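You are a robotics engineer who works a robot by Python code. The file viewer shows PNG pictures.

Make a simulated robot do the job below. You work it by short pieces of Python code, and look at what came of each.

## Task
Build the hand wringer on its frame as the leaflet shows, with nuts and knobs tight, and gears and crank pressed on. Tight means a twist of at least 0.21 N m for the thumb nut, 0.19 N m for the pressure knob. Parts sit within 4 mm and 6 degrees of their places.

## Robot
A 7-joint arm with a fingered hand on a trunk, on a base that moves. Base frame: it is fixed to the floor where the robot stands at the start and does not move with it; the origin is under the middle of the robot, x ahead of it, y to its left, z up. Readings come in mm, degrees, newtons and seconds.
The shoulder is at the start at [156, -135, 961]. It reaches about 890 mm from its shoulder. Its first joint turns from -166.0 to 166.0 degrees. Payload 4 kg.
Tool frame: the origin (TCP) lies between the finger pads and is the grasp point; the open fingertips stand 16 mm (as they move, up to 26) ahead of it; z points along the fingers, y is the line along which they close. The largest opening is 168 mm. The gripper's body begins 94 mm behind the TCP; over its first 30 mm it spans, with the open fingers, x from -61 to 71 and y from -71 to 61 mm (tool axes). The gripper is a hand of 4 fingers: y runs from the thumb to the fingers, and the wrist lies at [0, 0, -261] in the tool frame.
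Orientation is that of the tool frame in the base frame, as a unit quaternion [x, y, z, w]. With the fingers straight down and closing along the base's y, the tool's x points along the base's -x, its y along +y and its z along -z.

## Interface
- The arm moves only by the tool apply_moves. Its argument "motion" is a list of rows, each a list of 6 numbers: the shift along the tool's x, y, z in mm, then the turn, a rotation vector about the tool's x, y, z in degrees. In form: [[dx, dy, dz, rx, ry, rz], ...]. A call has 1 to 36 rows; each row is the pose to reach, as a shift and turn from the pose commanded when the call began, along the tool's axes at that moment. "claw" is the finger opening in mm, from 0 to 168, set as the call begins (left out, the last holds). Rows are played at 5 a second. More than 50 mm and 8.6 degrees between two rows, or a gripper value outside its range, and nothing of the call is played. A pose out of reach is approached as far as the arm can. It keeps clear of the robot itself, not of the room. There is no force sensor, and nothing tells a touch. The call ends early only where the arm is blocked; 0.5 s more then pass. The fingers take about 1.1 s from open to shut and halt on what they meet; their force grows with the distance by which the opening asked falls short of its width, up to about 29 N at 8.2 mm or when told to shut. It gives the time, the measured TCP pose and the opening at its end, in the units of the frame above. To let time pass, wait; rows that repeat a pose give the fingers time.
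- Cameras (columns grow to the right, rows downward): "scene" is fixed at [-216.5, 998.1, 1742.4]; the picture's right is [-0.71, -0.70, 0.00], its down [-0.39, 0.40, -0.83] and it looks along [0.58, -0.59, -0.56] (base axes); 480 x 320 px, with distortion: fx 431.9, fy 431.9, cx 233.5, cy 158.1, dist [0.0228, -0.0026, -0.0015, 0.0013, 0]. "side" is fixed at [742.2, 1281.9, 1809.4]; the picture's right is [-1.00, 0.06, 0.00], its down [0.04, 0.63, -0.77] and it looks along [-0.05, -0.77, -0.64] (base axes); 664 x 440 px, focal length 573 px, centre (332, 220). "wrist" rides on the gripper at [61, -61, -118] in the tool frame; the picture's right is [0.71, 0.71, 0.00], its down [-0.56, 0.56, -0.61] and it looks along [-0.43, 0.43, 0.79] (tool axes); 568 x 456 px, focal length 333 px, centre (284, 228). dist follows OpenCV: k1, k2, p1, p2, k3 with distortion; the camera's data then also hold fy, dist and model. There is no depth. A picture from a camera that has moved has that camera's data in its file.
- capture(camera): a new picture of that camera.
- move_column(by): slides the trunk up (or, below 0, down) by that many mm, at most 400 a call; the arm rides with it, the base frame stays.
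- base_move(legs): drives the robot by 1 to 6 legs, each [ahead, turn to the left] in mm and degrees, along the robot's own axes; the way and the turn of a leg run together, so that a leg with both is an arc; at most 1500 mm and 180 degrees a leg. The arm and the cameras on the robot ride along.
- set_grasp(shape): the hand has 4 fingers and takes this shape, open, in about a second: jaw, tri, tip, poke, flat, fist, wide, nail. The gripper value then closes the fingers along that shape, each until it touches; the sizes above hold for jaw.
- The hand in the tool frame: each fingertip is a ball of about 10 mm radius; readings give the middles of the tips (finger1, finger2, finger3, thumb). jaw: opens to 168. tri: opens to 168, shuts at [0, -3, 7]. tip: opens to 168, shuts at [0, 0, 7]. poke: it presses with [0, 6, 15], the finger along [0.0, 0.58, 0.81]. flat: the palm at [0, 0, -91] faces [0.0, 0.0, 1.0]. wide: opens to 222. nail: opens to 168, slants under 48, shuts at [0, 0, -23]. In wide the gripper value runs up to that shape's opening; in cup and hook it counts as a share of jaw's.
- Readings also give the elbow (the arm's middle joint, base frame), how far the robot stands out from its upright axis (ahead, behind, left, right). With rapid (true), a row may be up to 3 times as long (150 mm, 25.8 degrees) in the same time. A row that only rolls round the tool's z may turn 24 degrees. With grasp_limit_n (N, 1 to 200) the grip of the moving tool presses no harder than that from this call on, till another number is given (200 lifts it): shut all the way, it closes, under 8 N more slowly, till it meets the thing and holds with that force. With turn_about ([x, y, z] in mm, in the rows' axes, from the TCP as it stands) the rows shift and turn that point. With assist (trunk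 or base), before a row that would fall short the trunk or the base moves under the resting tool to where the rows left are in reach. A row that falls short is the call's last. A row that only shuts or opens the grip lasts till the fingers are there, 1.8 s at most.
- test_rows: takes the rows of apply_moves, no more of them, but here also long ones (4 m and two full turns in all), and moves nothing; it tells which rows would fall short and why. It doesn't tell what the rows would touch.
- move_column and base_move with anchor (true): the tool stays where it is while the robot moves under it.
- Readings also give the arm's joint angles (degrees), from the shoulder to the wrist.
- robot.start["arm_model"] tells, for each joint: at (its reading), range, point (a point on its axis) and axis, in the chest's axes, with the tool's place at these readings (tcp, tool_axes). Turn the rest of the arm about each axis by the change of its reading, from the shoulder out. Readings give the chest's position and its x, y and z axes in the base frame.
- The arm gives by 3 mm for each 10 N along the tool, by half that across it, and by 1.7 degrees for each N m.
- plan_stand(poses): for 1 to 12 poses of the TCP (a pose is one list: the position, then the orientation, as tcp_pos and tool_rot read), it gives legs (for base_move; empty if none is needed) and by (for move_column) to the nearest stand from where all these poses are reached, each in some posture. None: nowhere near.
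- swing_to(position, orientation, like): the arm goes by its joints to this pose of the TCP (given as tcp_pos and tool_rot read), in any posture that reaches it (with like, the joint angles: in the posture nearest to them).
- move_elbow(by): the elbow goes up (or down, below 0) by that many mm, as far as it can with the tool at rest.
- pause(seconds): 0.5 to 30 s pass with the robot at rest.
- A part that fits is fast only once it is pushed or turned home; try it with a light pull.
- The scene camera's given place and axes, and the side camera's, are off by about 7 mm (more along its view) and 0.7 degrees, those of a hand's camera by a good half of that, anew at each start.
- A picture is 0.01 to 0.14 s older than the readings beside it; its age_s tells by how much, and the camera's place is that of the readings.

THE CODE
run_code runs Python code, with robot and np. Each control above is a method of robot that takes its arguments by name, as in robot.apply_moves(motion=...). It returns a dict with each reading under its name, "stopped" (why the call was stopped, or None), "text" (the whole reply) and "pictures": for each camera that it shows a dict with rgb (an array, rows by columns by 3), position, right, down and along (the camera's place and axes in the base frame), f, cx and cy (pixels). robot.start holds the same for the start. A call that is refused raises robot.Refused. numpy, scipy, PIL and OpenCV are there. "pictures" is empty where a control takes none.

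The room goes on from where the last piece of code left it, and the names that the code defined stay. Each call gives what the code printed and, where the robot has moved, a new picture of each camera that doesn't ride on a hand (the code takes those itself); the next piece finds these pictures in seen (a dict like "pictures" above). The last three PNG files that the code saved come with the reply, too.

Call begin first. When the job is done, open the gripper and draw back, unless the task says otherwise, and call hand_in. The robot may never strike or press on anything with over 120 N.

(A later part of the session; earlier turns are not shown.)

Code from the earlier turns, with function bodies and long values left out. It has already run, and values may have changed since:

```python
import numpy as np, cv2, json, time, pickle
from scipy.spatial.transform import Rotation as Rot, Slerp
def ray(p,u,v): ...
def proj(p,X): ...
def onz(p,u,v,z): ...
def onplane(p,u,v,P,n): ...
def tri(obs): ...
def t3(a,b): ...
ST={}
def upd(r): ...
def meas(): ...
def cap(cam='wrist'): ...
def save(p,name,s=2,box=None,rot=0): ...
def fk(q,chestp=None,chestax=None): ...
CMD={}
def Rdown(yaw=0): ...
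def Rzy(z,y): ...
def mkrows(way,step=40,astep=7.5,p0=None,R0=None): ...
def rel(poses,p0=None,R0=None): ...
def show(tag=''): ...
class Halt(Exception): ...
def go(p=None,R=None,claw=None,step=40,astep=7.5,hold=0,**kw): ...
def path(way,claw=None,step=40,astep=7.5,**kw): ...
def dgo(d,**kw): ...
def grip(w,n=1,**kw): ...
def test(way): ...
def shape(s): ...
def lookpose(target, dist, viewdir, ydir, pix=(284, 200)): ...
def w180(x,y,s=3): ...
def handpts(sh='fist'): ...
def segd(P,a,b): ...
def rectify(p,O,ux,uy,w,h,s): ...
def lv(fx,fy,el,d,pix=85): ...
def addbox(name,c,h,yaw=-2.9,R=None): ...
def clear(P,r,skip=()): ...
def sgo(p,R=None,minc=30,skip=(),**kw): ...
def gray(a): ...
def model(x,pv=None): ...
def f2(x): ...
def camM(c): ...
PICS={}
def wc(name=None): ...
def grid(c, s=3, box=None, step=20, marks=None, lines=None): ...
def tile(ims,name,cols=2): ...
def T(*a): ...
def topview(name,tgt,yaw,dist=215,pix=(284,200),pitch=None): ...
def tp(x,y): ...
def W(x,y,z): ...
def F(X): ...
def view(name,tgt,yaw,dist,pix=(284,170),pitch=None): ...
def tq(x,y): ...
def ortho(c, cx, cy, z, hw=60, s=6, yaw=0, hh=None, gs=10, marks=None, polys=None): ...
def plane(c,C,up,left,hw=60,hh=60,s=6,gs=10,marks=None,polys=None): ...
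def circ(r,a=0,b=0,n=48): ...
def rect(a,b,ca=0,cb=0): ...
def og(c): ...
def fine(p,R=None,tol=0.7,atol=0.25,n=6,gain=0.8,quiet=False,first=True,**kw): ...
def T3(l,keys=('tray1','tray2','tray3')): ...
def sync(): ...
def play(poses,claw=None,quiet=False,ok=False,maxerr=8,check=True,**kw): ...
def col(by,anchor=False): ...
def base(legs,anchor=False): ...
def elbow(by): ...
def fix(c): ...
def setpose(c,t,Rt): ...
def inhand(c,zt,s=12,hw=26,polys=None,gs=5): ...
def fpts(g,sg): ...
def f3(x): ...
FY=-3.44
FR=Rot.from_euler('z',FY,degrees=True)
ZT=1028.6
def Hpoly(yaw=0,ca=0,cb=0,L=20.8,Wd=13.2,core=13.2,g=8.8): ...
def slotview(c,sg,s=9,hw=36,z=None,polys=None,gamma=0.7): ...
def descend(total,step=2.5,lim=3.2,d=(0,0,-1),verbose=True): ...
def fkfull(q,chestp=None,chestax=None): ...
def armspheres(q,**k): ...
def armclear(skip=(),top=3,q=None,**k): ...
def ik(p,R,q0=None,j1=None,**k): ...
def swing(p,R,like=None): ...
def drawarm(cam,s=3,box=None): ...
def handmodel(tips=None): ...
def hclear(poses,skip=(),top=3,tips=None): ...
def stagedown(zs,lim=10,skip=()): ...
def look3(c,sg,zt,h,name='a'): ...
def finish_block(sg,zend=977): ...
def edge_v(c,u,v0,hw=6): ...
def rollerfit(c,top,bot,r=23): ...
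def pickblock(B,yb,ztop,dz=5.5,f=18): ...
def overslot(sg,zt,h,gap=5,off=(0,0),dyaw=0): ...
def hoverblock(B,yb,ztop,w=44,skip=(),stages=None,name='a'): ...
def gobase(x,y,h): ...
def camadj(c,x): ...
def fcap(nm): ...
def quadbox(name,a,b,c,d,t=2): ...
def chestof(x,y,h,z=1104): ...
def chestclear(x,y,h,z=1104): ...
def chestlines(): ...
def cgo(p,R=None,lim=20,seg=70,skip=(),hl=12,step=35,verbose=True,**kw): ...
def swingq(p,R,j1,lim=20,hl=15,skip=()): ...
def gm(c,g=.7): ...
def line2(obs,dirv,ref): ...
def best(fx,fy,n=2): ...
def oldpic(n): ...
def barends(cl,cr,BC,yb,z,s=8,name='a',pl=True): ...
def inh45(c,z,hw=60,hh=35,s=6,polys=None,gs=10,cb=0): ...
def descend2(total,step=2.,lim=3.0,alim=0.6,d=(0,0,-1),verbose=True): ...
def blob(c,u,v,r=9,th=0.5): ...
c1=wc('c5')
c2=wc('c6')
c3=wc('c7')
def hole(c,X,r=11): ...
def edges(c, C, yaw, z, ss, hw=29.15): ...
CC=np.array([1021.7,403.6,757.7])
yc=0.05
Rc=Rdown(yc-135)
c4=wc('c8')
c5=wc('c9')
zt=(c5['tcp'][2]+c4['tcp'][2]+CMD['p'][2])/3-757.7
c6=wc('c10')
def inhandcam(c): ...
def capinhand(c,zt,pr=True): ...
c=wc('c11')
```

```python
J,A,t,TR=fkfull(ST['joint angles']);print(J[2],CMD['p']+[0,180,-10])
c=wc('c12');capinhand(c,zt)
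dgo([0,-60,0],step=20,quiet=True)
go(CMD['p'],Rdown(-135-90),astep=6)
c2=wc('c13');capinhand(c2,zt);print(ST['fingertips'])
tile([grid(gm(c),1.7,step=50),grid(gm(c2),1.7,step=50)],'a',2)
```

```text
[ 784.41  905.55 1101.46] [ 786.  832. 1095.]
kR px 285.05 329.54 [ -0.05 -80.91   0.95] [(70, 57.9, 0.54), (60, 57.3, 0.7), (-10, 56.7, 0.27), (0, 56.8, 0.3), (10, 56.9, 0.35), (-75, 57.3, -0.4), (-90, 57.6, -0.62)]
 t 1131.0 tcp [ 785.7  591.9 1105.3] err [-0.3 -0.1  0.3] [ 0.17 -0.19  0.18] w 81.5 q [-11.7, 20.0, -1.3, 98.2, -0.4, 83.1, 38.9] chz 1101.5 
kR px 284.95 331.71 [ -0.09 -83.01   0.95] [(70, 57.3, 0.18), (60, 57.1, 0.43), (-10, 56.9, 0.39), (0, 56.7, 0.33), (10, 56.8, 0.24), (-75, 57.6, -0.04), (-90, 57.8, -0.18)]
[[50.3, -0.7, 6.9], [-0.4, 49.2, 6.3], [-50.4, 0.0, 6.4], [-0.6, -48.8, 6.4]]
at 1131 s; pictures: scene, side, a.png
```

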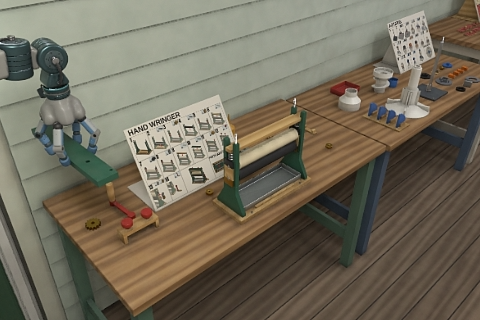

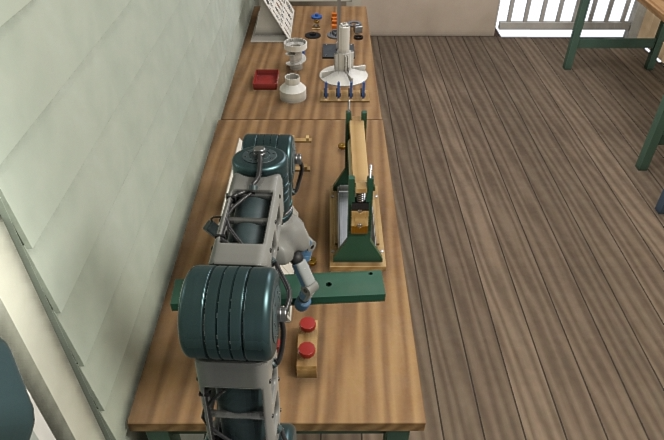

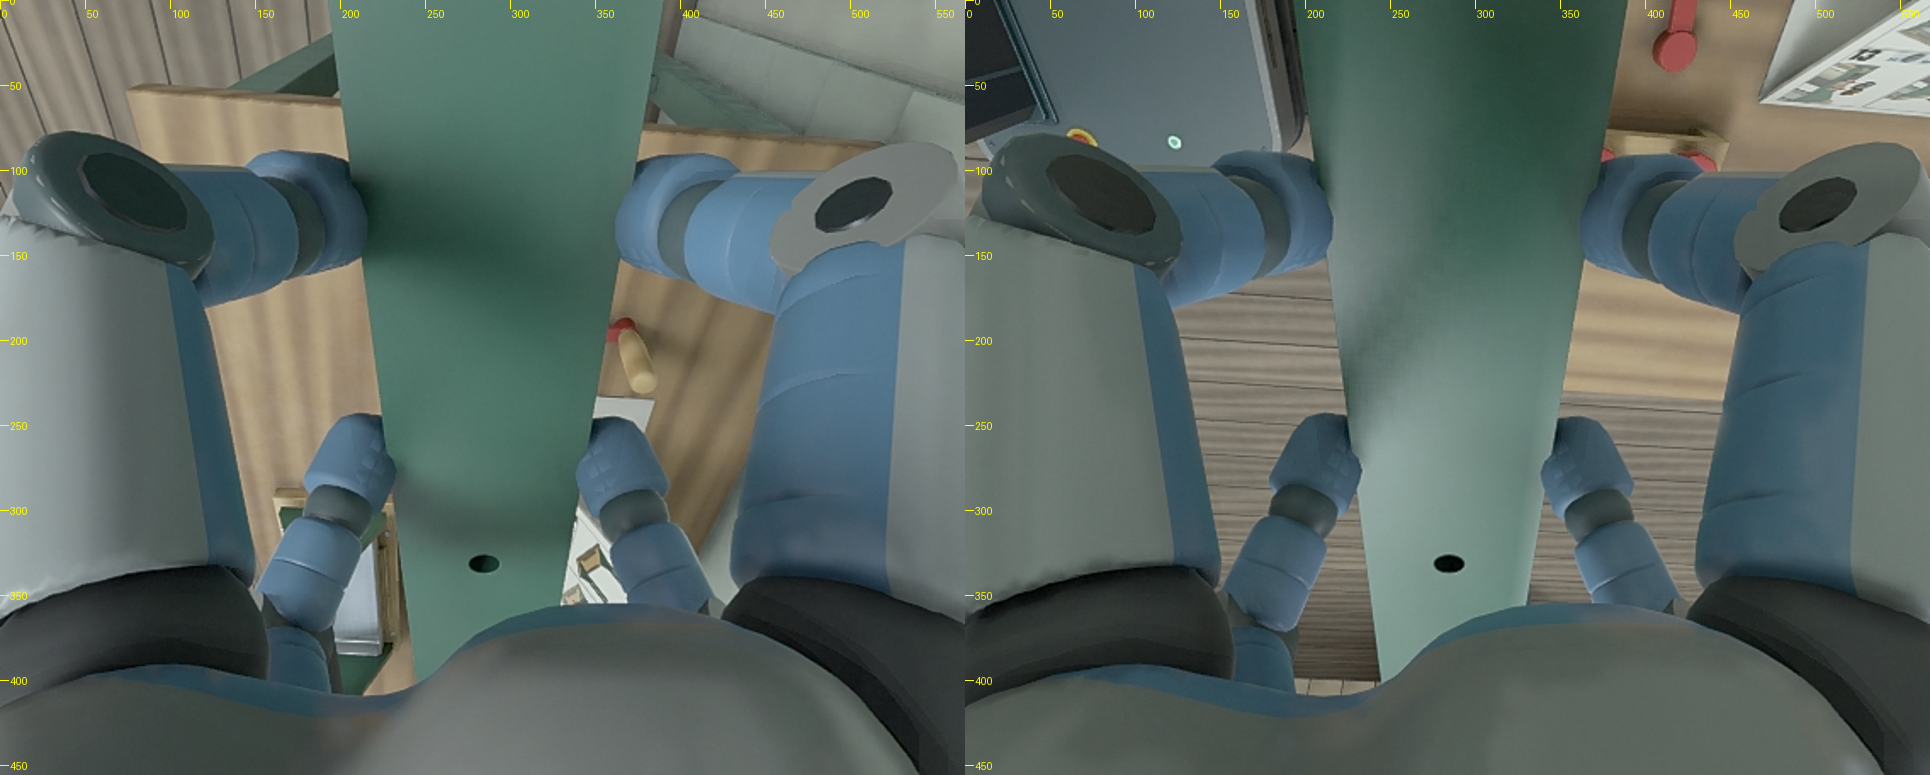

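```python
dgo([0,0,14],quiet=True)
def face(h,tol=1.5):
    for i in range(2):
        e=(h-ST['robot x, y, heading'][2]+180)%360-180
        if abs(e)>tol: base([[0,e]])
def driveto(x,y,back=False):
    bx,by,bh=ST['robot x, y, heading'];a=np.degrees(np.arctan2(y-by,x-bx))+(180 if back else 0);face(a)
    bx,by,bh=ST['robot x, y, heading'];d=(x-bx)*np.cos(np.radians(bh))+(y-by)*np.sin(np.radians(bh));base([[d,0]])
    if ST['stopped']: raise Halt(ST['stopped'])
driveto(140,1100)
driveto(135,40)
print(ST['fingertips'])
```

```text
base t 1136.7 tcp [ 240.  1129.2 1119.5] err [0.75 0.2  0.5 ] [ 0.06 -0.03 -0.  ] w 80.9 q [-11.4, 19.6, -1.1, 95.4, -0.1, 85.8, 39.0] chz 1102.6 
[776.3, 1129.1, -178.4]
base t 1140.8 tcp [-393.5 1095.1 1118.4] err [-0.25  0.35 -0.6 ] [ 0.06 -0.02 -0.01] w 80.8 q [-11.4, 19.6, -1.1, 95.4, 0.0, 85.8, 39.0] chz 1103.0 
[145.9, 1107.8, -177.2]
base t 1145.7 tcp [ 142.1  568.5 1118.5] err [-0.15  0.25 -0.5 ] [ 0.18  0.04 -0.01] w 80.3 q [-11.4, 19.6, -1.1, 95.3, -0.1, 85.9, 39.1] chz 1103.2 
[142.3, 1109.0, -89.2]
base t 1151.7 tcp [ 154.5 -470.6 1119.4] err [-0.5  -0.73  0.4 ] [ 0.02 -0.02  0.09] w 80.3 q [-11.4, 19.6, -1.1, 95.3, -0.1, 85.9, 39.1] chz 1103.3 
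[158.3, 70.1, -89.3]
[[48.6, -0.3, 6.4], [0.2, 49.0, 5.9], [-48.9, -0.1, 6.6], [-0.6, -48.8, 6.4]]
at 1152 s; pictures: scene, side
```

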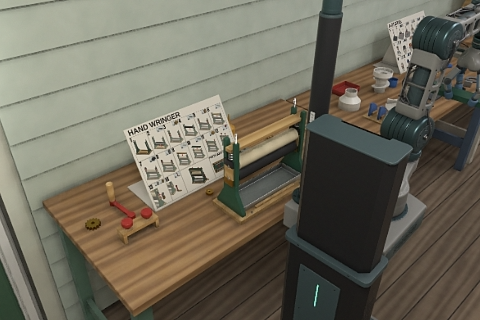

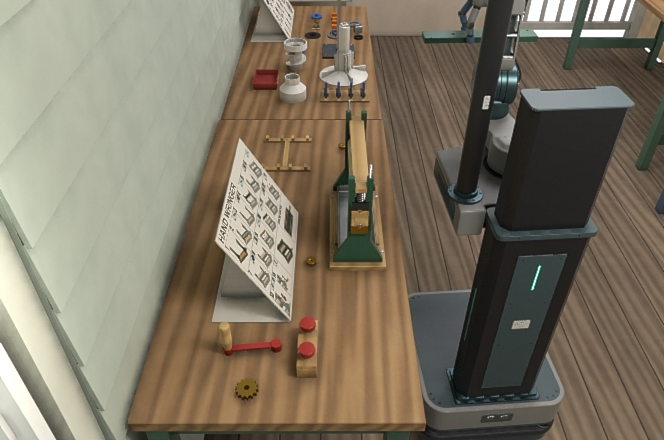

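```python
c=wc('c14');capinhand(c,zt)
tile([grid(gm(PICS['c10']),1.7,step=50),grid(gm(c),1.7,step=50)],'a',2)
```

```text
kR px 285.96 332.18 [  0.5  -83.45   0.95] [(70, 56.8, 0.98), (60, 56.7, 0.97), (-10, 56.9, 0.77), (0, 56.9, 0.85), (10, 56.9, 0.9), (-75, 58.6, 0.55), (-90, 59.0, 0.54)]
at 1152 s; pictures: a.png
```

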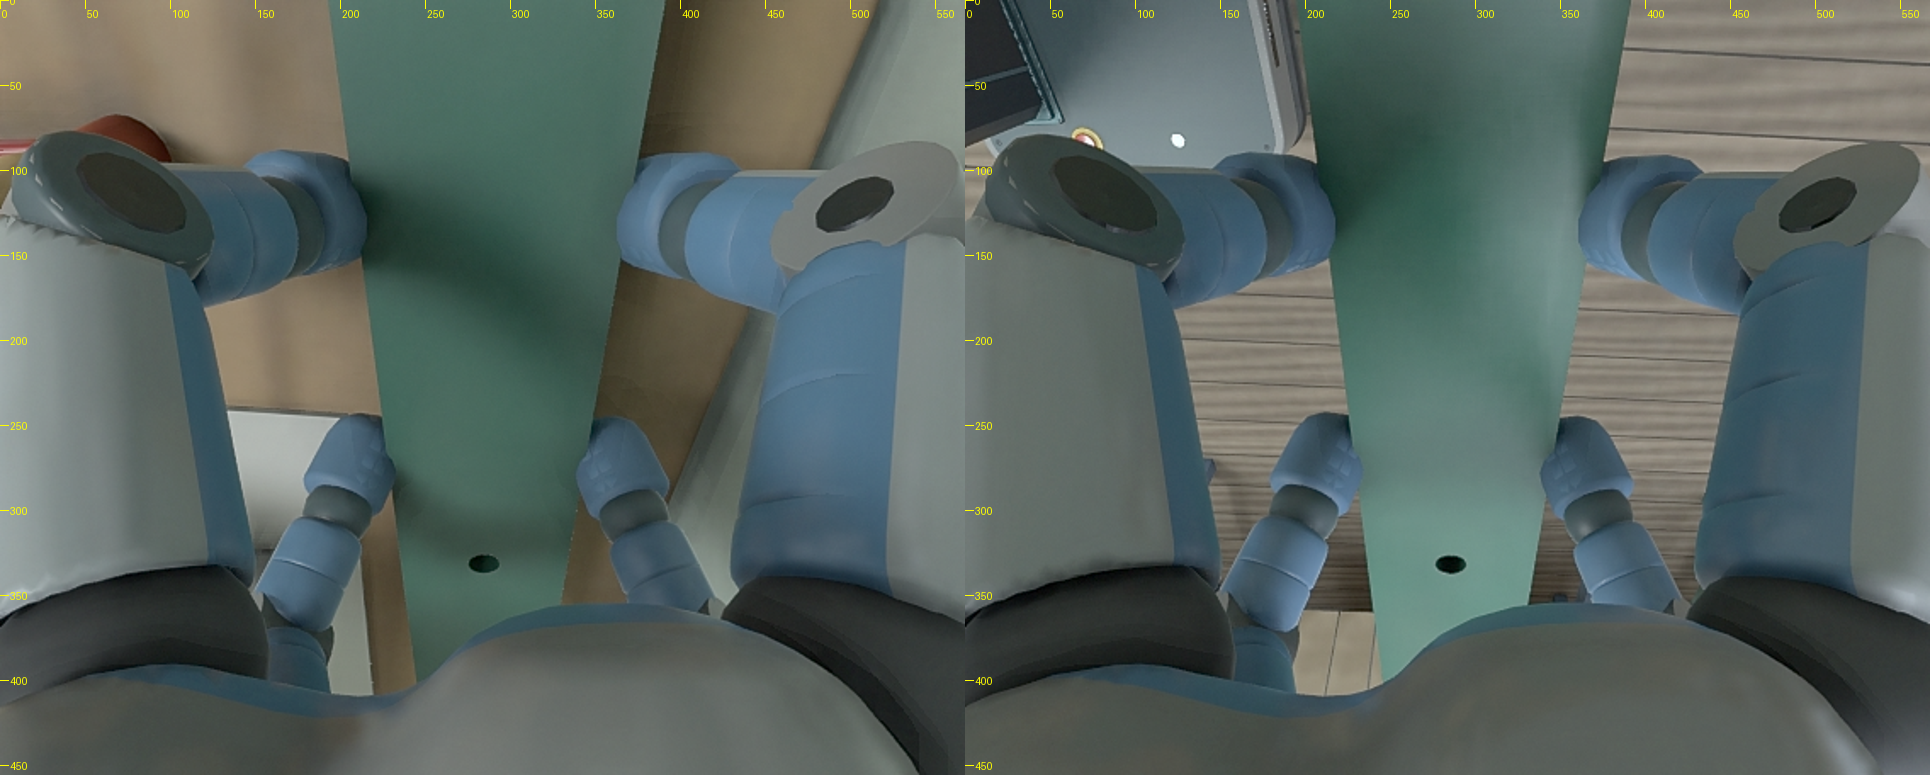

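```python
face(0,3)
print(ST['joint angles'],armclear())
Rf=Rdown(FY-135+0.3)
cgo(W(0,0,1118),Rf,verbose=False,step=20)
q,e=ik(W(0,0,1098),Rf);print(q.round(),ST['joint angles'])
go(W(0,0,1098),Rf,step=8,hold=1)
c=wc('c15');capinhand(c,zt);s=fcap('side');sc=fcap('scene');print(F(c['tcp']))
tile([grid(gm(c),1.3,step=50),grid(s,5,(320,70,410,200),step=0)],'a',2)
```

```text
base t 1156.5 tcp [ 701.    58.1 1119.6] err [ 0.5  -0.65  0.6 ] [0.04 0.07 0.08] w 80.4 q [-11.4, 19.6, -1.0, 95.2, -0.1, 85.9, 39.1] chz 1102.2 
[160.6, 70.1, 0.4]
[-11.4, 19.6, -1.0, 95.2, -0.1, 85.9, 39.1] [('roll2', 118), ('studL', 118), ('roll1', 120)]
[ -5.  26. -24. 121.  -0.  83.  28.] [-4.8, 26.0, -23.7, 116.5, -1.4, 87.3, 28.3]
 t 1160.6 tcp [ 586.1    8.8 1098.7] err [-1.26 -1.88  0.7 ] [0.07 0.15 0.34] w 80.4 q [-5.0, 25.9, -24.1, 120.5, -0.2, 83.6, 27.4] chz 1102.2 
kR px 286.14 332.36 [  0.61 -83.63   0.95] [(70, 57.6, 1.04), (60, 57.2, 1.17), (-10, 56.7, 1.07), (0, 56.8, 1.06), (10, 56.9, 1.03), (-75, 56.9, 0.8), (-90, 57.1, 0.76)]
[  -0.9    -1.68 1099.05]
at 1161 s; pictures: scene, side, a.png
```

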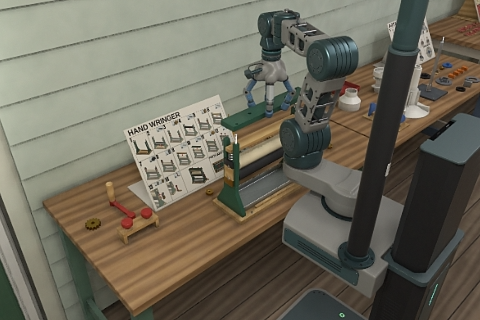

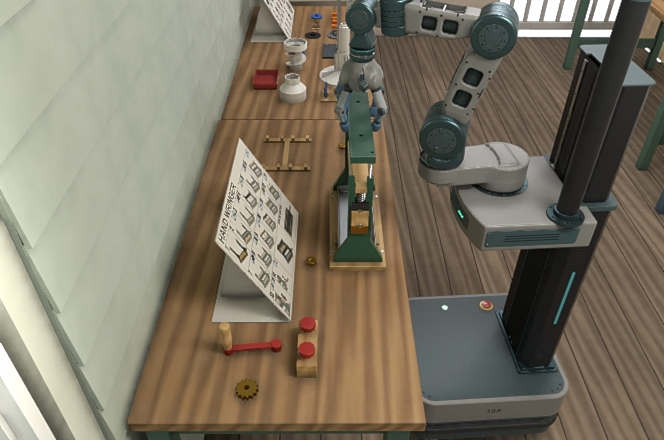

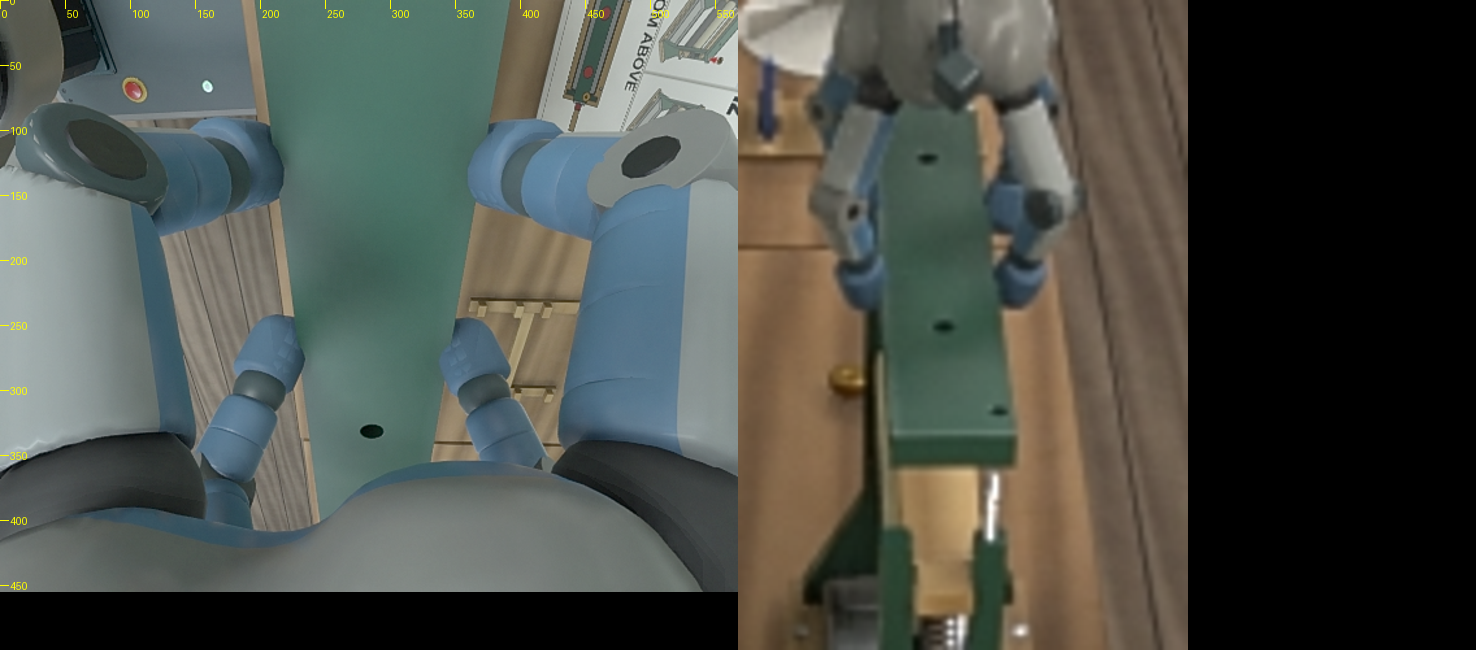

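```python
ZS=1064.
Rh=Rdown(-135)      # tool in cap axes
cap_off=np.array([1.0,-1.6,-1.5]);cap_yaw=-0.1
def cappose(dx,dy,h,tilt,dyaw=0):
    Rcap=FR*Rot.from_euler('z',dyaw,degrees=True)*Rot.from_euler('x',-tilt,degrees=True)
    Rt_=Rcap*Rot.from_euler('z',-cap_yaw,degrees=True)
    hl=W(-21.5+dx,160+dy,ZS+h)
    return hl-Rcap.apply([-21.5,160,-20])-Rt_.apply(cap_off),Rt_*Rh
def capstate():
    p,R=meas();Rt_=R*Rh.inv();Rcap=Rt_*Rot.from_euler('z',cap_yaw,degrees=True);c0=p+Rt_.apply(cap_off)
    L=F(c0+Rcap.apply([-21.5,160,-20]))-[-21.5,160,ZS];Rr=F(c0+Rcap.apply([21.5,-160,-20]))-[21.5,-160,ZS]
    return L,Rr,FR.inv().apply((R*CMD['R'].inv()).as_rotvec(degrees=True)),FR.inv().apply(p-CMD['p'])
def cst(tag=''):
    L,Rr,er,e=capstate();print(tag,'L',L,'R',Rr,'er',er,'e',e,ST['grip_width']);return L,Rr,er,e
print(test([cappose(0,0,6,1.2,-0.25)])[:60])
go(*cappose(0,0,8,1.2,-0.25),step=3,astep=0.4,hold=1);cst();print(ST['joint angles'])
go(*cappose(0,0,5,1.2,-0.25),hold=1,quiet=True);cst()
s=fcap('side');sc=fcap('scene')
tile([grid(s,10,(340,130,400,200),step=0),grid(sc,10,(205,100,275,170),step=0)],'a',2)
```

```text
every row is in reach
fingertips at the last pose, as now be
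 t 1162.9 tcp [ 585.8   12.9 1097. ] err [0.01 0.13 0.19] [-0.01  0.2  -0.19] w 80.4 q [-6.9, 23.3, -24.0, 120.9, 10.4, 83.0, 22.3] chz 1102.2 
 L [0.45 0.18 8.19] R [-2.   -0.07 14.88] er [-0.02  0.2  -0.19] e [0.   0.13 0.19] 80.4
[-6.9, 23.3, -24.0, 120.9, 10.4, 83.0, 22.3]
 L [ 1.69 -0.54  6.29] R [-0.76 -0.79 12.98] er [-0.02  0.2  -0.19] e [ 1.25 -0.6   1.29] 80.4
at 1164 s; pictures: scene, side, a.png
```

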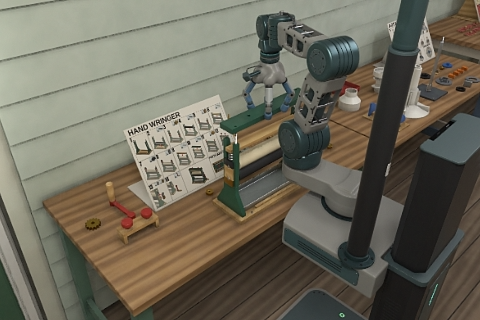

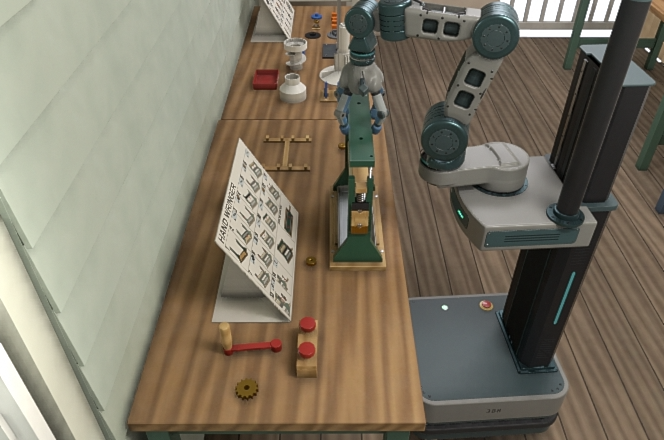

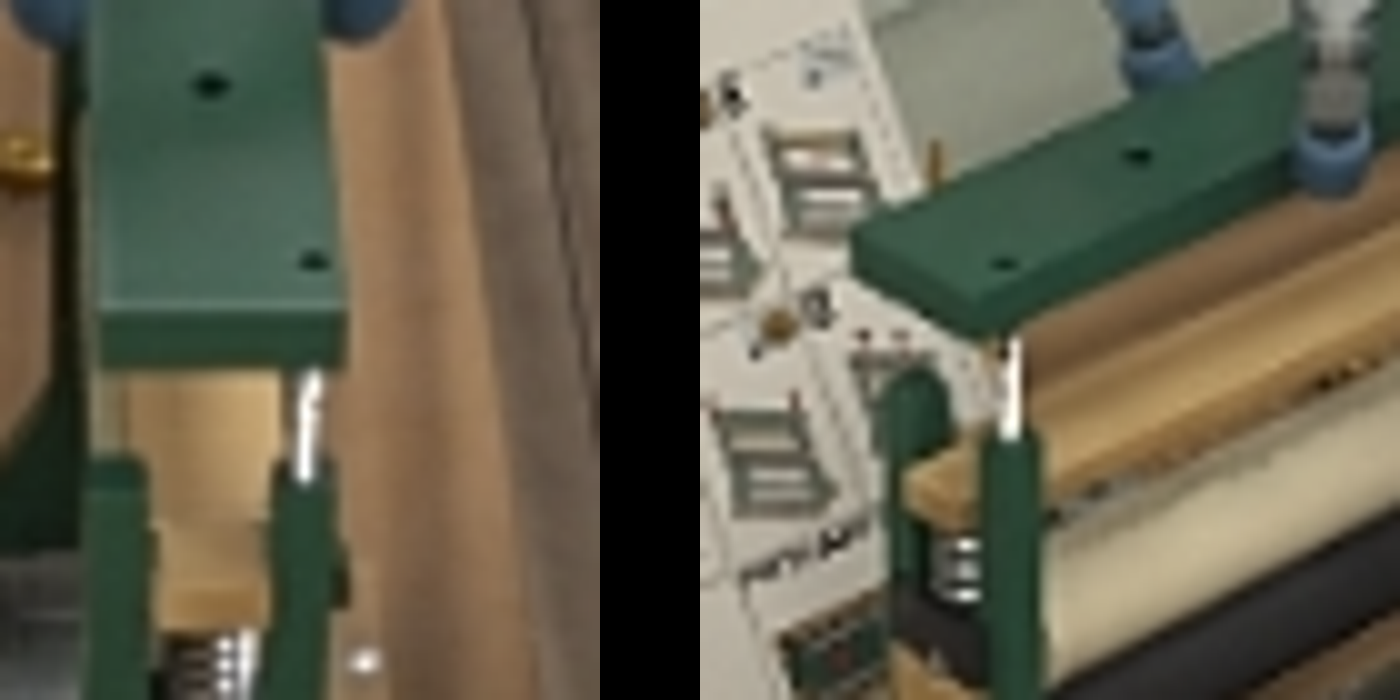

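```python
hs=blob(s,371.2,156.1,3);hc=blob(sc,235.3,126.4,3);print(hs,hc)
X,e=tri([(s,*hs[:2]),(sc,*hc[:2])]);print('hole',F(X),e)
ks=blob(s,361,138.5,3);kc=blob(sc,248.7,115.7,3);X,e=tri([(s,*ks[:2]),(sc,*kc[:2])]);print('knob hole',F(X),e)
def bright(c,u,v,hw=3):
    g=c['rgb'].astype(float).min(2)[int(v),int(u)-hw:int(u)+hw+1];w=np.clip(g-np.median(g)-10,0,None);return int(u)-hw+.5+(w*np.arange(2*hw+1)).sum()/w.sum()
for c_,vs in ((s,range(168,178,2)),(sc,range(135,144,2))):
    for v in vs:
        zs=np.linspace(1020,1070,101);uv=proj(c_,np.array([W(-21.5,160,z) for z in zs]));i=np.argmin(abs(uv[:,1]-v-.5))
        print(v,round(zs[i]),round(uv[i,0],2),round(bright(c_,uv[i,0],v),2))
L=[(W(a,b,ZT),W(a,b,980)) for a,b in [(-29.7,167.8),(-13.8,167.8),(-29.7,152.2),(29.7,167.8),(13.8,167.8)]]+[(W(-21.5,160,ZT),W(-21.5,160,1095))]
tile([grid(s,10,(340,130,400,200),step=0,lines=L),grid(sc,10,(205,100,275,170),step=0,lines=L)],'a',2)
```

```text
(np.float64(371.4470979443773), np.float64(156.10648428053204), np.float64(4.946542056074766)) (np.float64(236.39565273229306), np.float64(128.13077120657547), np.float64(6.99910112359551))
hole [ -21.62  158.95 1086.45] [2.03, 2.03]
knob hole [  -0.16   87.64 1092.04] [0.21, 0.21]
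168 1055 370.87 371.1
170 1049 370.74 370.37
172 1044 370.63 370.4
174 1038 370.51 370.5
176 1032 370.39 370.48
135 1058 236.24 236.03
137 1052 236.22 236.01
139 1044 236.2 236.0
141 1037 236.18 236.11
143 1030 236.16 236.26
at 1164 s; pictures: a.png
```

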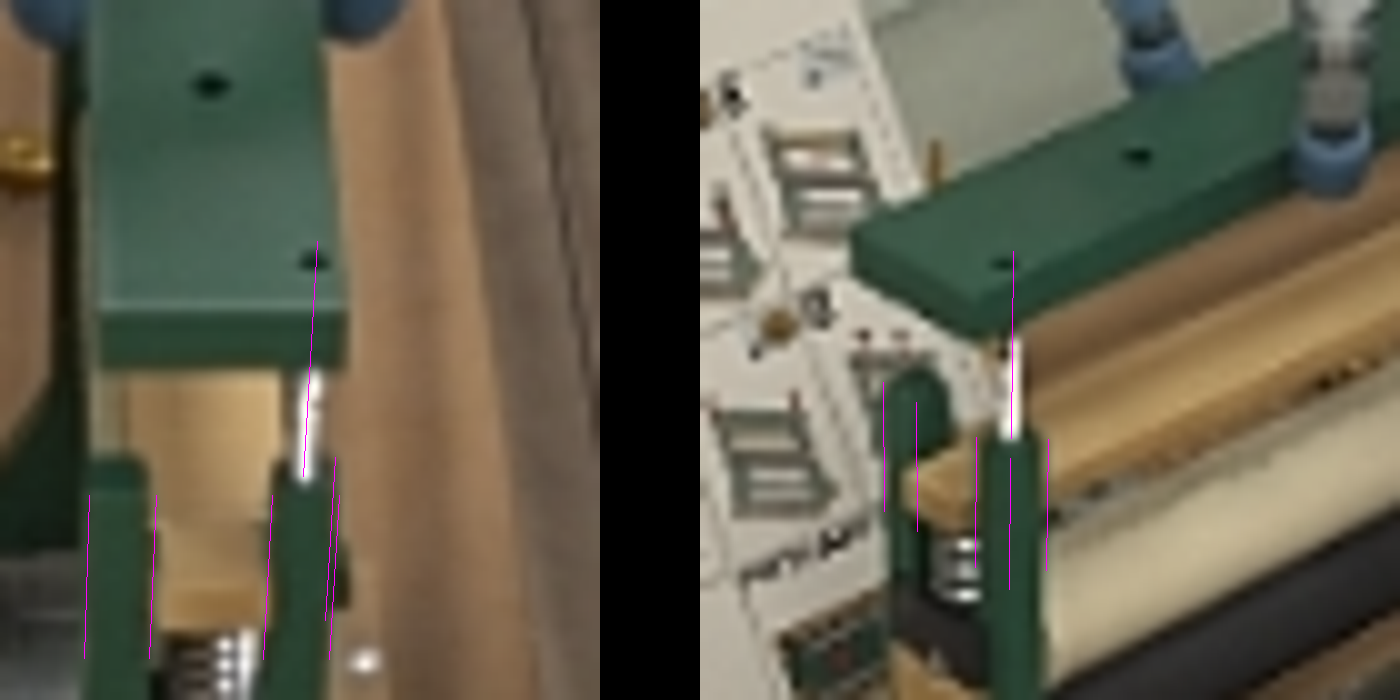

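```python
cap_off=np.array([0.6,0.8,-1.5])
def peck(dx,dy,h0,h1,tilt,dyaw,step=1.5,alim=0.33):
    go(*cappose(dx,dy,h0,tilt,dyaw),hold=1,quiet=True);e0=cst('start')[2]
    h=h0
    while h>h1:
        h-=step;go(*cappose(dx,dy,h,tilt,dyaw),quiet=True);L,Rr,er,e=cst('h %.1f'%h)
        if abs(er[0]-e0[0])>alim or e[2]>3.2: return False,h
    return True,h
print(peck(0,0,4.5,-4,1.2,0))
s=fcap('side');sc=fcap('scene')
tile([grid(s,10,(340,130,400,200),step=0,lines=L[-1:]),grid(sc,10,(205,100,275,170),step=0,lines=L[-1:])],'a',2)
```

```text
start L [ 0.66 -1.79  4.66] R [ 0.84 -1.69 11.51] er [-0.07  0.31  0.03] e [ 0.86 -1.75  0.24] 80.4
h 3.0 L [ 0.57 -0.29  4.66] R [ 0.75 -0.2  11.51] er [-0.07  0.31  0.03] e [ 0.77 -0.26  1.74] 80.4
h 1.5 L [ 0.63  0.41 -0.34] R [0.8  0.51 6.51] er [-0.07  0.31  0.03] e [ 0.83  0.45 -1.76] 80.4
h 0.0 L [ 1.04  0.49 -1.95] R [1.21 0.6  5.52] er [-0.17  0.26  0.03] e [ 1.22  0.57 -1.56] 80.4
h -1.5 L [-0.74  0.08 -1.75] R [-0.56  0.19  5.72] er [-0.17  0.26  0.03] e [-0.55  0.17  0.14] 80.4
h -3.0 L [ 0.15  0.08 -2.64] R [0.32 0.18 4.21] er [-0.07  0.31  0.03] e [0.35 0.12 0.44] 80.4
h -4.5 L [ 0.35  0.09 -4.44] R [0.52 0.19 2.41] er [-0.07  0.31  0.03] e [0.55 0.13 0.14] 80.4
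(True, -4.5)
at 1169 s; pictures: scene, side, a.png
```

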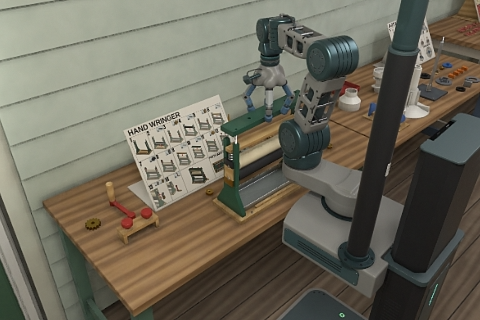

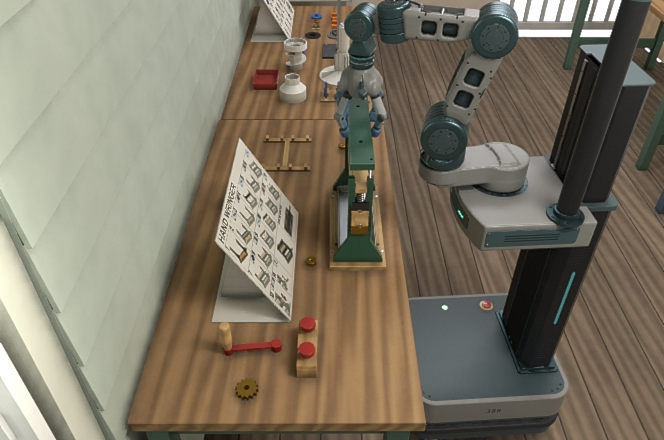

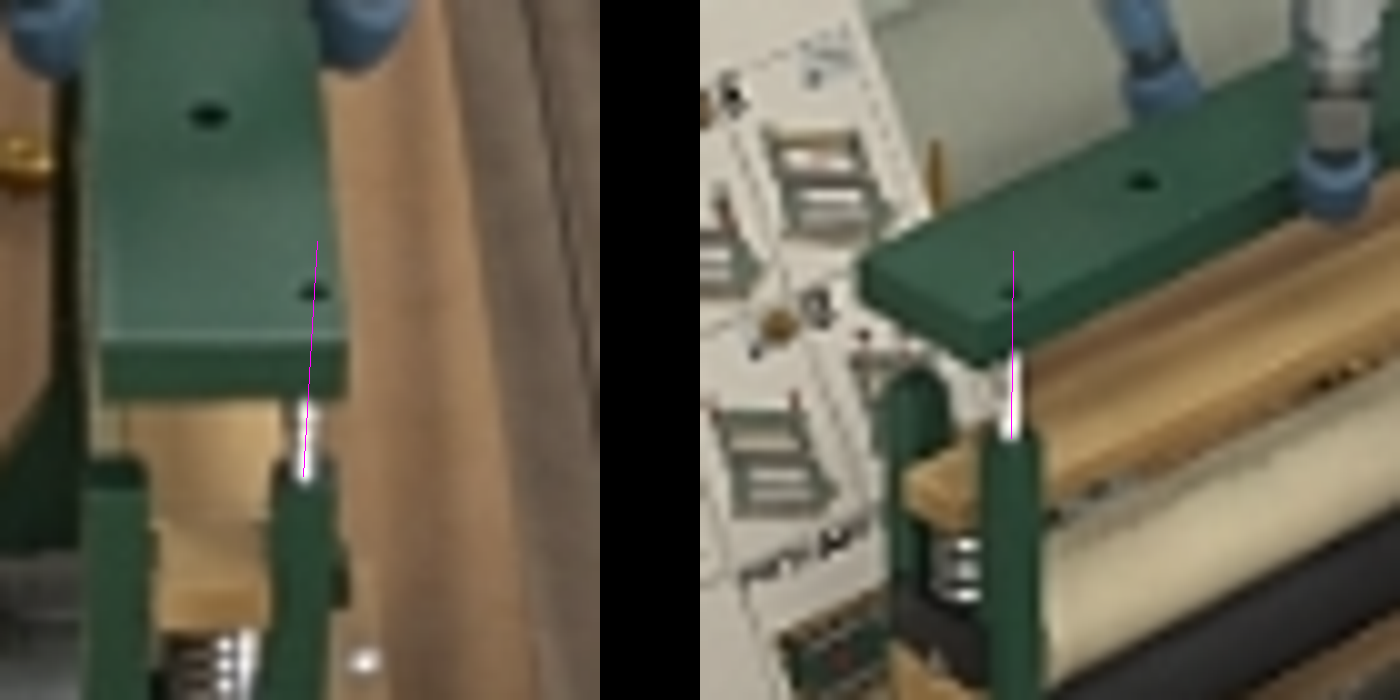

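```python
print(peck(0,0,-4.5,-13,1.2,0))
c=wc('c16');capinhand(c,zt)
s=fcap('side');sc=fcap('scene');LR=[(W(21.5,-160,ZT),W(21.5,-160,1095))]+L[-1:]
tile([grid(s,7,(335,90,395,200),step=0,lines=LR),grid(sc,7,(205,80,320,170),step=0,lines=LR)],'a',2)
```

```text
start L [ 0.45 -0.   -4.34] R [0.63 0.1  2.51] er [-0.07  0.31  0.03] e [0.66 0.04 0.24] 80.4
h -6.0 L [-0.62 -0.47 -6.24] R [-0.45 -0.37  0.61] er [-0.07  0.31  0.03] e [-0.42 -0.43 -0.16] 80.4
h -7.5 L [-1.63  1.28 -7.84] R [-1.45  1.37 -0.99] er [-0.07  0.31  0.03] e [-1.43  1.32 -0.26] 80.4
h -9.0 L [-0.78  0.7  -9.86] R [-1.2   0.73 -2.38] er [-0.17  0.26 -0.08] e [-0.89  0.75 -0.46] 80.4
h -10.5 L [-0.54 -0.16 -9.64] R [-0.36 -0.06 -2.79] er [-0.07  0.31  0.03] e [-0.34 -0.12  0.94] 80.4
h -12.0 L [ -1.66  -1.53 -12.14] R [-1.48 -1.43 -5.29] er [-0.07  0.31  0.03] e [-1.46 -1.49 -0.06] 80.4
h -13.5 L [ -0.32   1.18 -13.65] R [-0.74  1.19 -6.78] er [-0.07  0.31 -0.08] e [-0.41  1.18 -0.06] 80.4
(True, -13.5)
kR px 286.13 332.23 [  0.61 -83.51   0.95] [(70, 57.8, 0.99), (60, 57.4, 1.16), (-10, 56.7, 1.07), (0, 56.7, 1.07), (10, 56.8, 1.08), (-75, 56.7, 0.71), (-90, 57.0, 0.69)]
at 1175 s; pictures: scene, side, a.png
```

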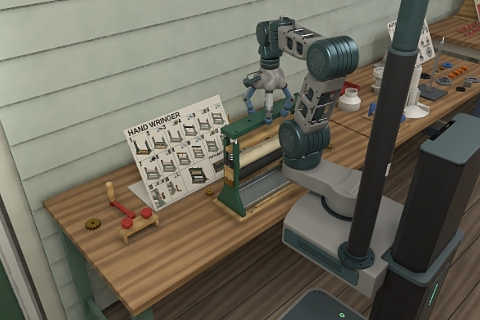

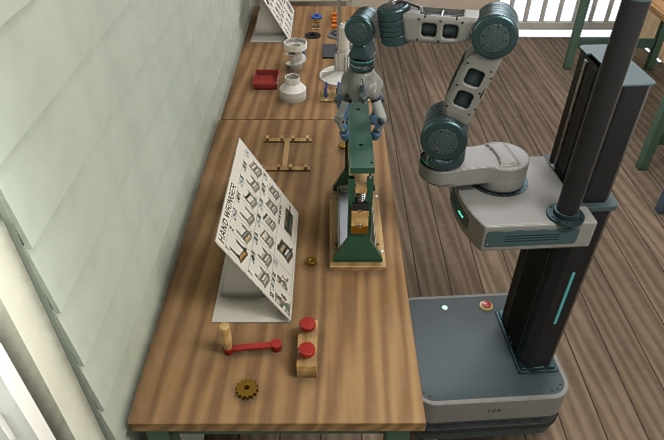

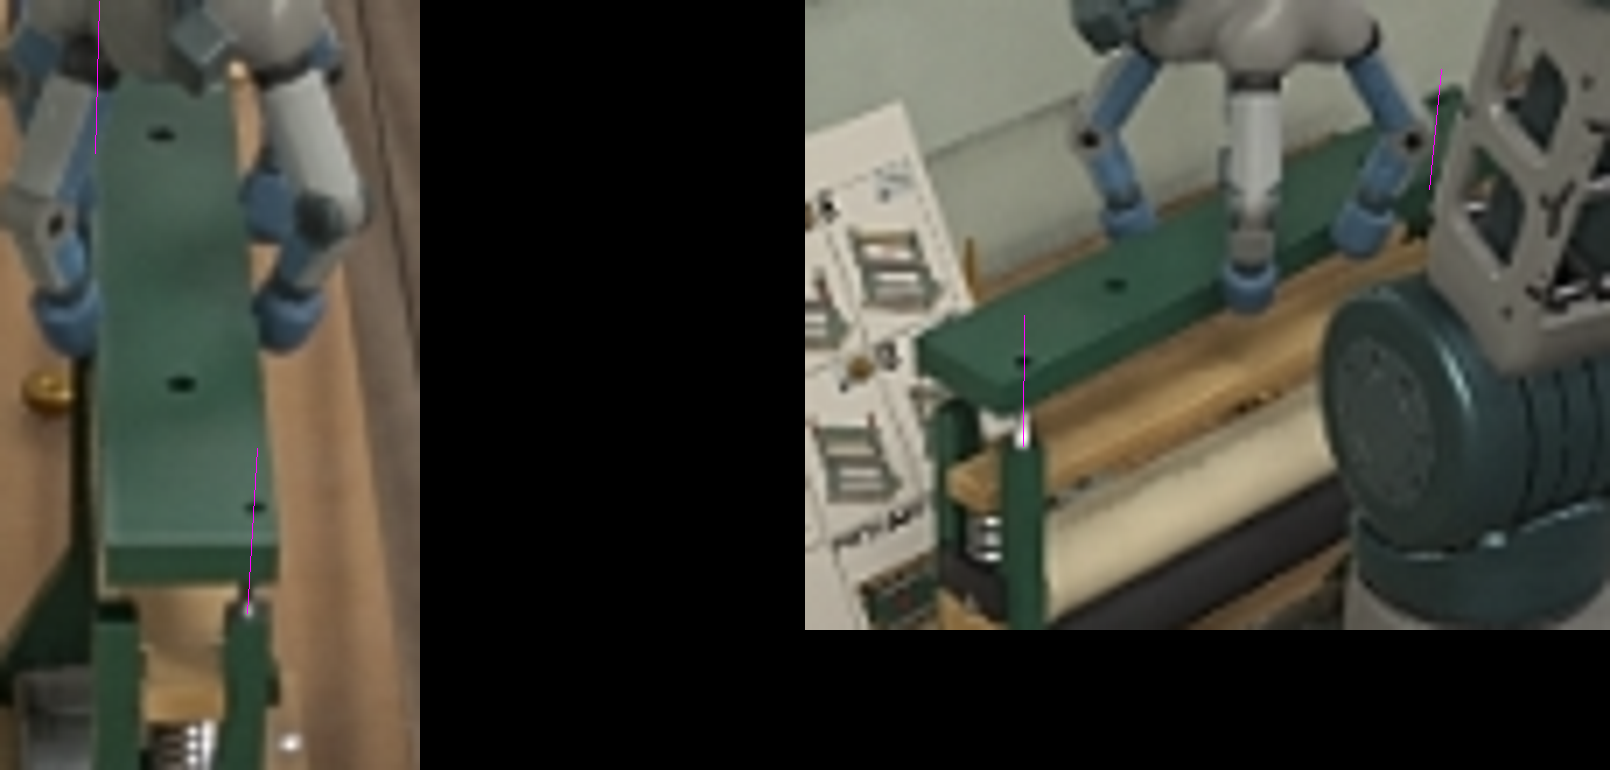

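```python
go(*cappose(0,0,-15,0.7,0),quiet=True,hold=1);cst()
go(*cappose(0,0,-16,0.1,0),quiet=True,hold=1);cst()
print(peck(0,0,-17,-31,0.1,0,step=2.5,alim=0.45))
print(peck(0,0,-32,-38,0.1,0,step=1.5,alim=0.45))
s=fcap('side');sc=fcap('scene')
tile([grid(s,7,(335,90,395,200),step=0),grid(sc,7,(205,80,320,170),step=0)],'a',2)
```

```text
L [  0.26  -1.03 -15.45] R [ -0.18  -1.05 -10.57] er [-0.17 -0.02 -0.08] e [ 0.03 -0.99  0.04] 80.4
 L [  0.19  -0.15 -15.2 ] R [ -0.25  -0.2  -14.4 ] er [-0.05  0.06 -0.08] e [-0.01 -0.15  0.92] 80.4
start L [ -0.42  -0.24 -15.99] R [ -0.86  -0.3  -15.81] er [ 0.05  0.1  -0.08] e [-0.6  -0.29  0.82] 80.4
h -19.5 L [  0.4   -1.94 -18.1 ] R [ -0.04  -1.99 -17.3 ] er [-0.05  0.06 -0.08] e [ 0.2  -1.95  1.52] 80.4
h -22.0 L [  0.13  -0.85 -20.9 ] R [ -0.3   -0.91 -20.1 ] er [-0.05  0.06 -0.08] e [-0.07 -0.86  1.22] 80.4
h -24.5 L [ -0.02   0.02 -23.8 ] R [  0.14   0.04 -23.  ] er [-0.05  0.06  0.03] e [0.08 0.05 0.82] 80.4
h -27.0 L [ -0.22   0.03 -27.3 ] R [ -0.66  -0.03 -26.5 ] er [-0.05  0.06 -0.08] e [-0.42  0.02 -0.18] 80.4
h -29.5 L [ -2.11  -0.18 -28.6 ] R [ -2.55  -0.24 -27.8 ] er [-0.05  0.06 -0.08] e [-2.31 -0.19  1.02] 80.4
h -32.0 L [ -0.82  -1.25 -31.6 ] R [ -1.26  -1.31 -31.6 ] er [ 0.1  -0.   -0.08] e [-1.04 -1.32  0.12] 80.4
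(True, -32.0)
start L [ -0.82  -1.25 -31.6 ] R [ -1.26  -1.31 -31.6 ] er [ 0.1  -0.   -0.08] e [-1.04 -1.32  0.12] 80.4
h -33.5 L [ -0.7  -0.3 -32.3] R [ -1.14  -0.36 -31.5 ] er [-0.05  0.06 -0.08] e [-0.9  -0.31  1.32] 80.4
h -35.0 L [  0.23  -0.39 -35.3 ] R [ -0.21  -0.45 -35.3 ] er [ 0.1  -0.   -0.08] e [ 0.01 -0.45 -0.58] 80.4
h -36.5 L [  0.2   -1.49 -37.3 ] R [ -0.24  -1.55 -37.3 ] er [ 0.1  -0.   -0.08] e [-0.02 -1.56 -1.08] 80.4
h -38.0 L [  0.91  -0.05 -38.1 ] R [  0.47  -0.11 -38.1 ] er [ 0.1  -0.   -0.08] e [ 0.69 -0.11 -0.38] 80.4
(True, -38.0)
at 1186 s; pictures: scene, side, a.png
```

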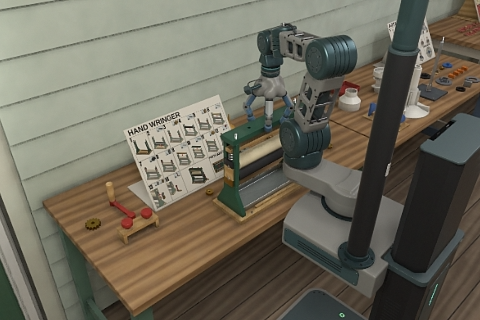

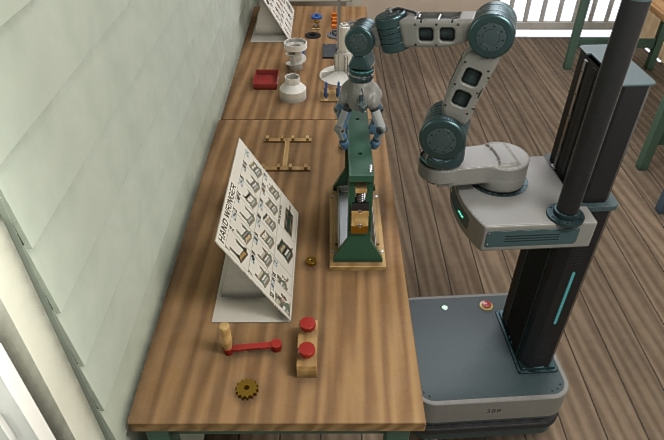

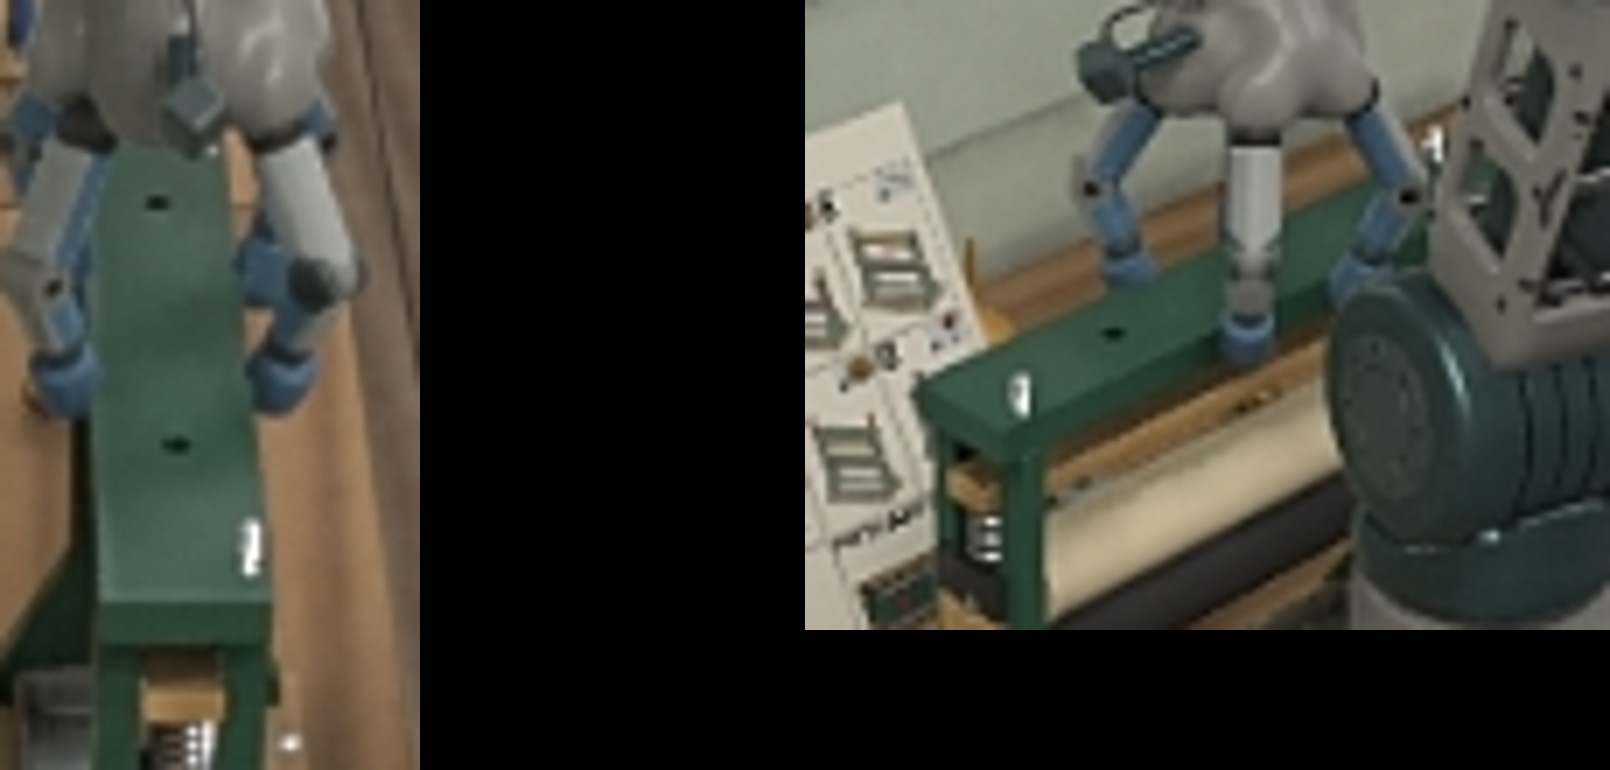

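```python
ok=descend2(6,1.5,lim=1.9,alim=0.4);print(ok,F(CMD['p']))
dgo([0,0,1.5],quiet=True)
grip(125,4,quiet=True)
go(W(0,0,1115),Rdown(FY-135),step=12,quiet=True)
addbox('cap',W(0,0,1038),[29.2,180,10],FY)
grip(150,3,quiet=True)
swingq(W(-20,170,1112),Rdown(FY-135),-30);c1=wc('u1')
swingq(W(-20,160,1112),Rdown(FY-45),-30);c2=wc('u2')
tile([grid(gm(c1),1.7,step=50),grid(gm(c2),1.7,step=50)],'a',2)
```

```text
[   0.3    -0.96 1047.2 ] [ 0.9  -0.2   0.92] [0.16 0.15 0.03] 80.4
[   0.3    -0.96 1047.  ] [ 0.9  -0.2   2.22] [0.16 0.15 0.03] 80.4
False [  -0.6    -0.76 1044.78]
plan [-30.  23. -24. 118.  -0.  86.  56.] ('cap', 105) ('studL', 44)
swing t 1194.2 tcp [ 576.7  182.1 1111.9] err [-0.8  0.6 -0.1] [-0.3   0.13  0.02] w 149.3 q [-30.2, 21.3, -23.8, 118.0, 3.8, 86.0, 53.7] chz 1101.9 
[('cap', 132), ('postL', 136), ('studL', 140)]
plan [-30.  25. -24. 118.  -0.  86. -37.] ('cap', 132) ('cap', 45)
swing t 1196.4 tcp [ 576.3  171.  1111. ] err [-0.7 -0.5 -1. ] [-0.06  0.15  0.13] w 149.3 q [-28.4, 22.0, -24.7, 118.4, 1.3, 86.4, -36.4] chz 1101.4 
[('cap', 129), ('postL', 132), ('roll2', 137)]
at 1196 s; pictures: scene, side, a.png
```

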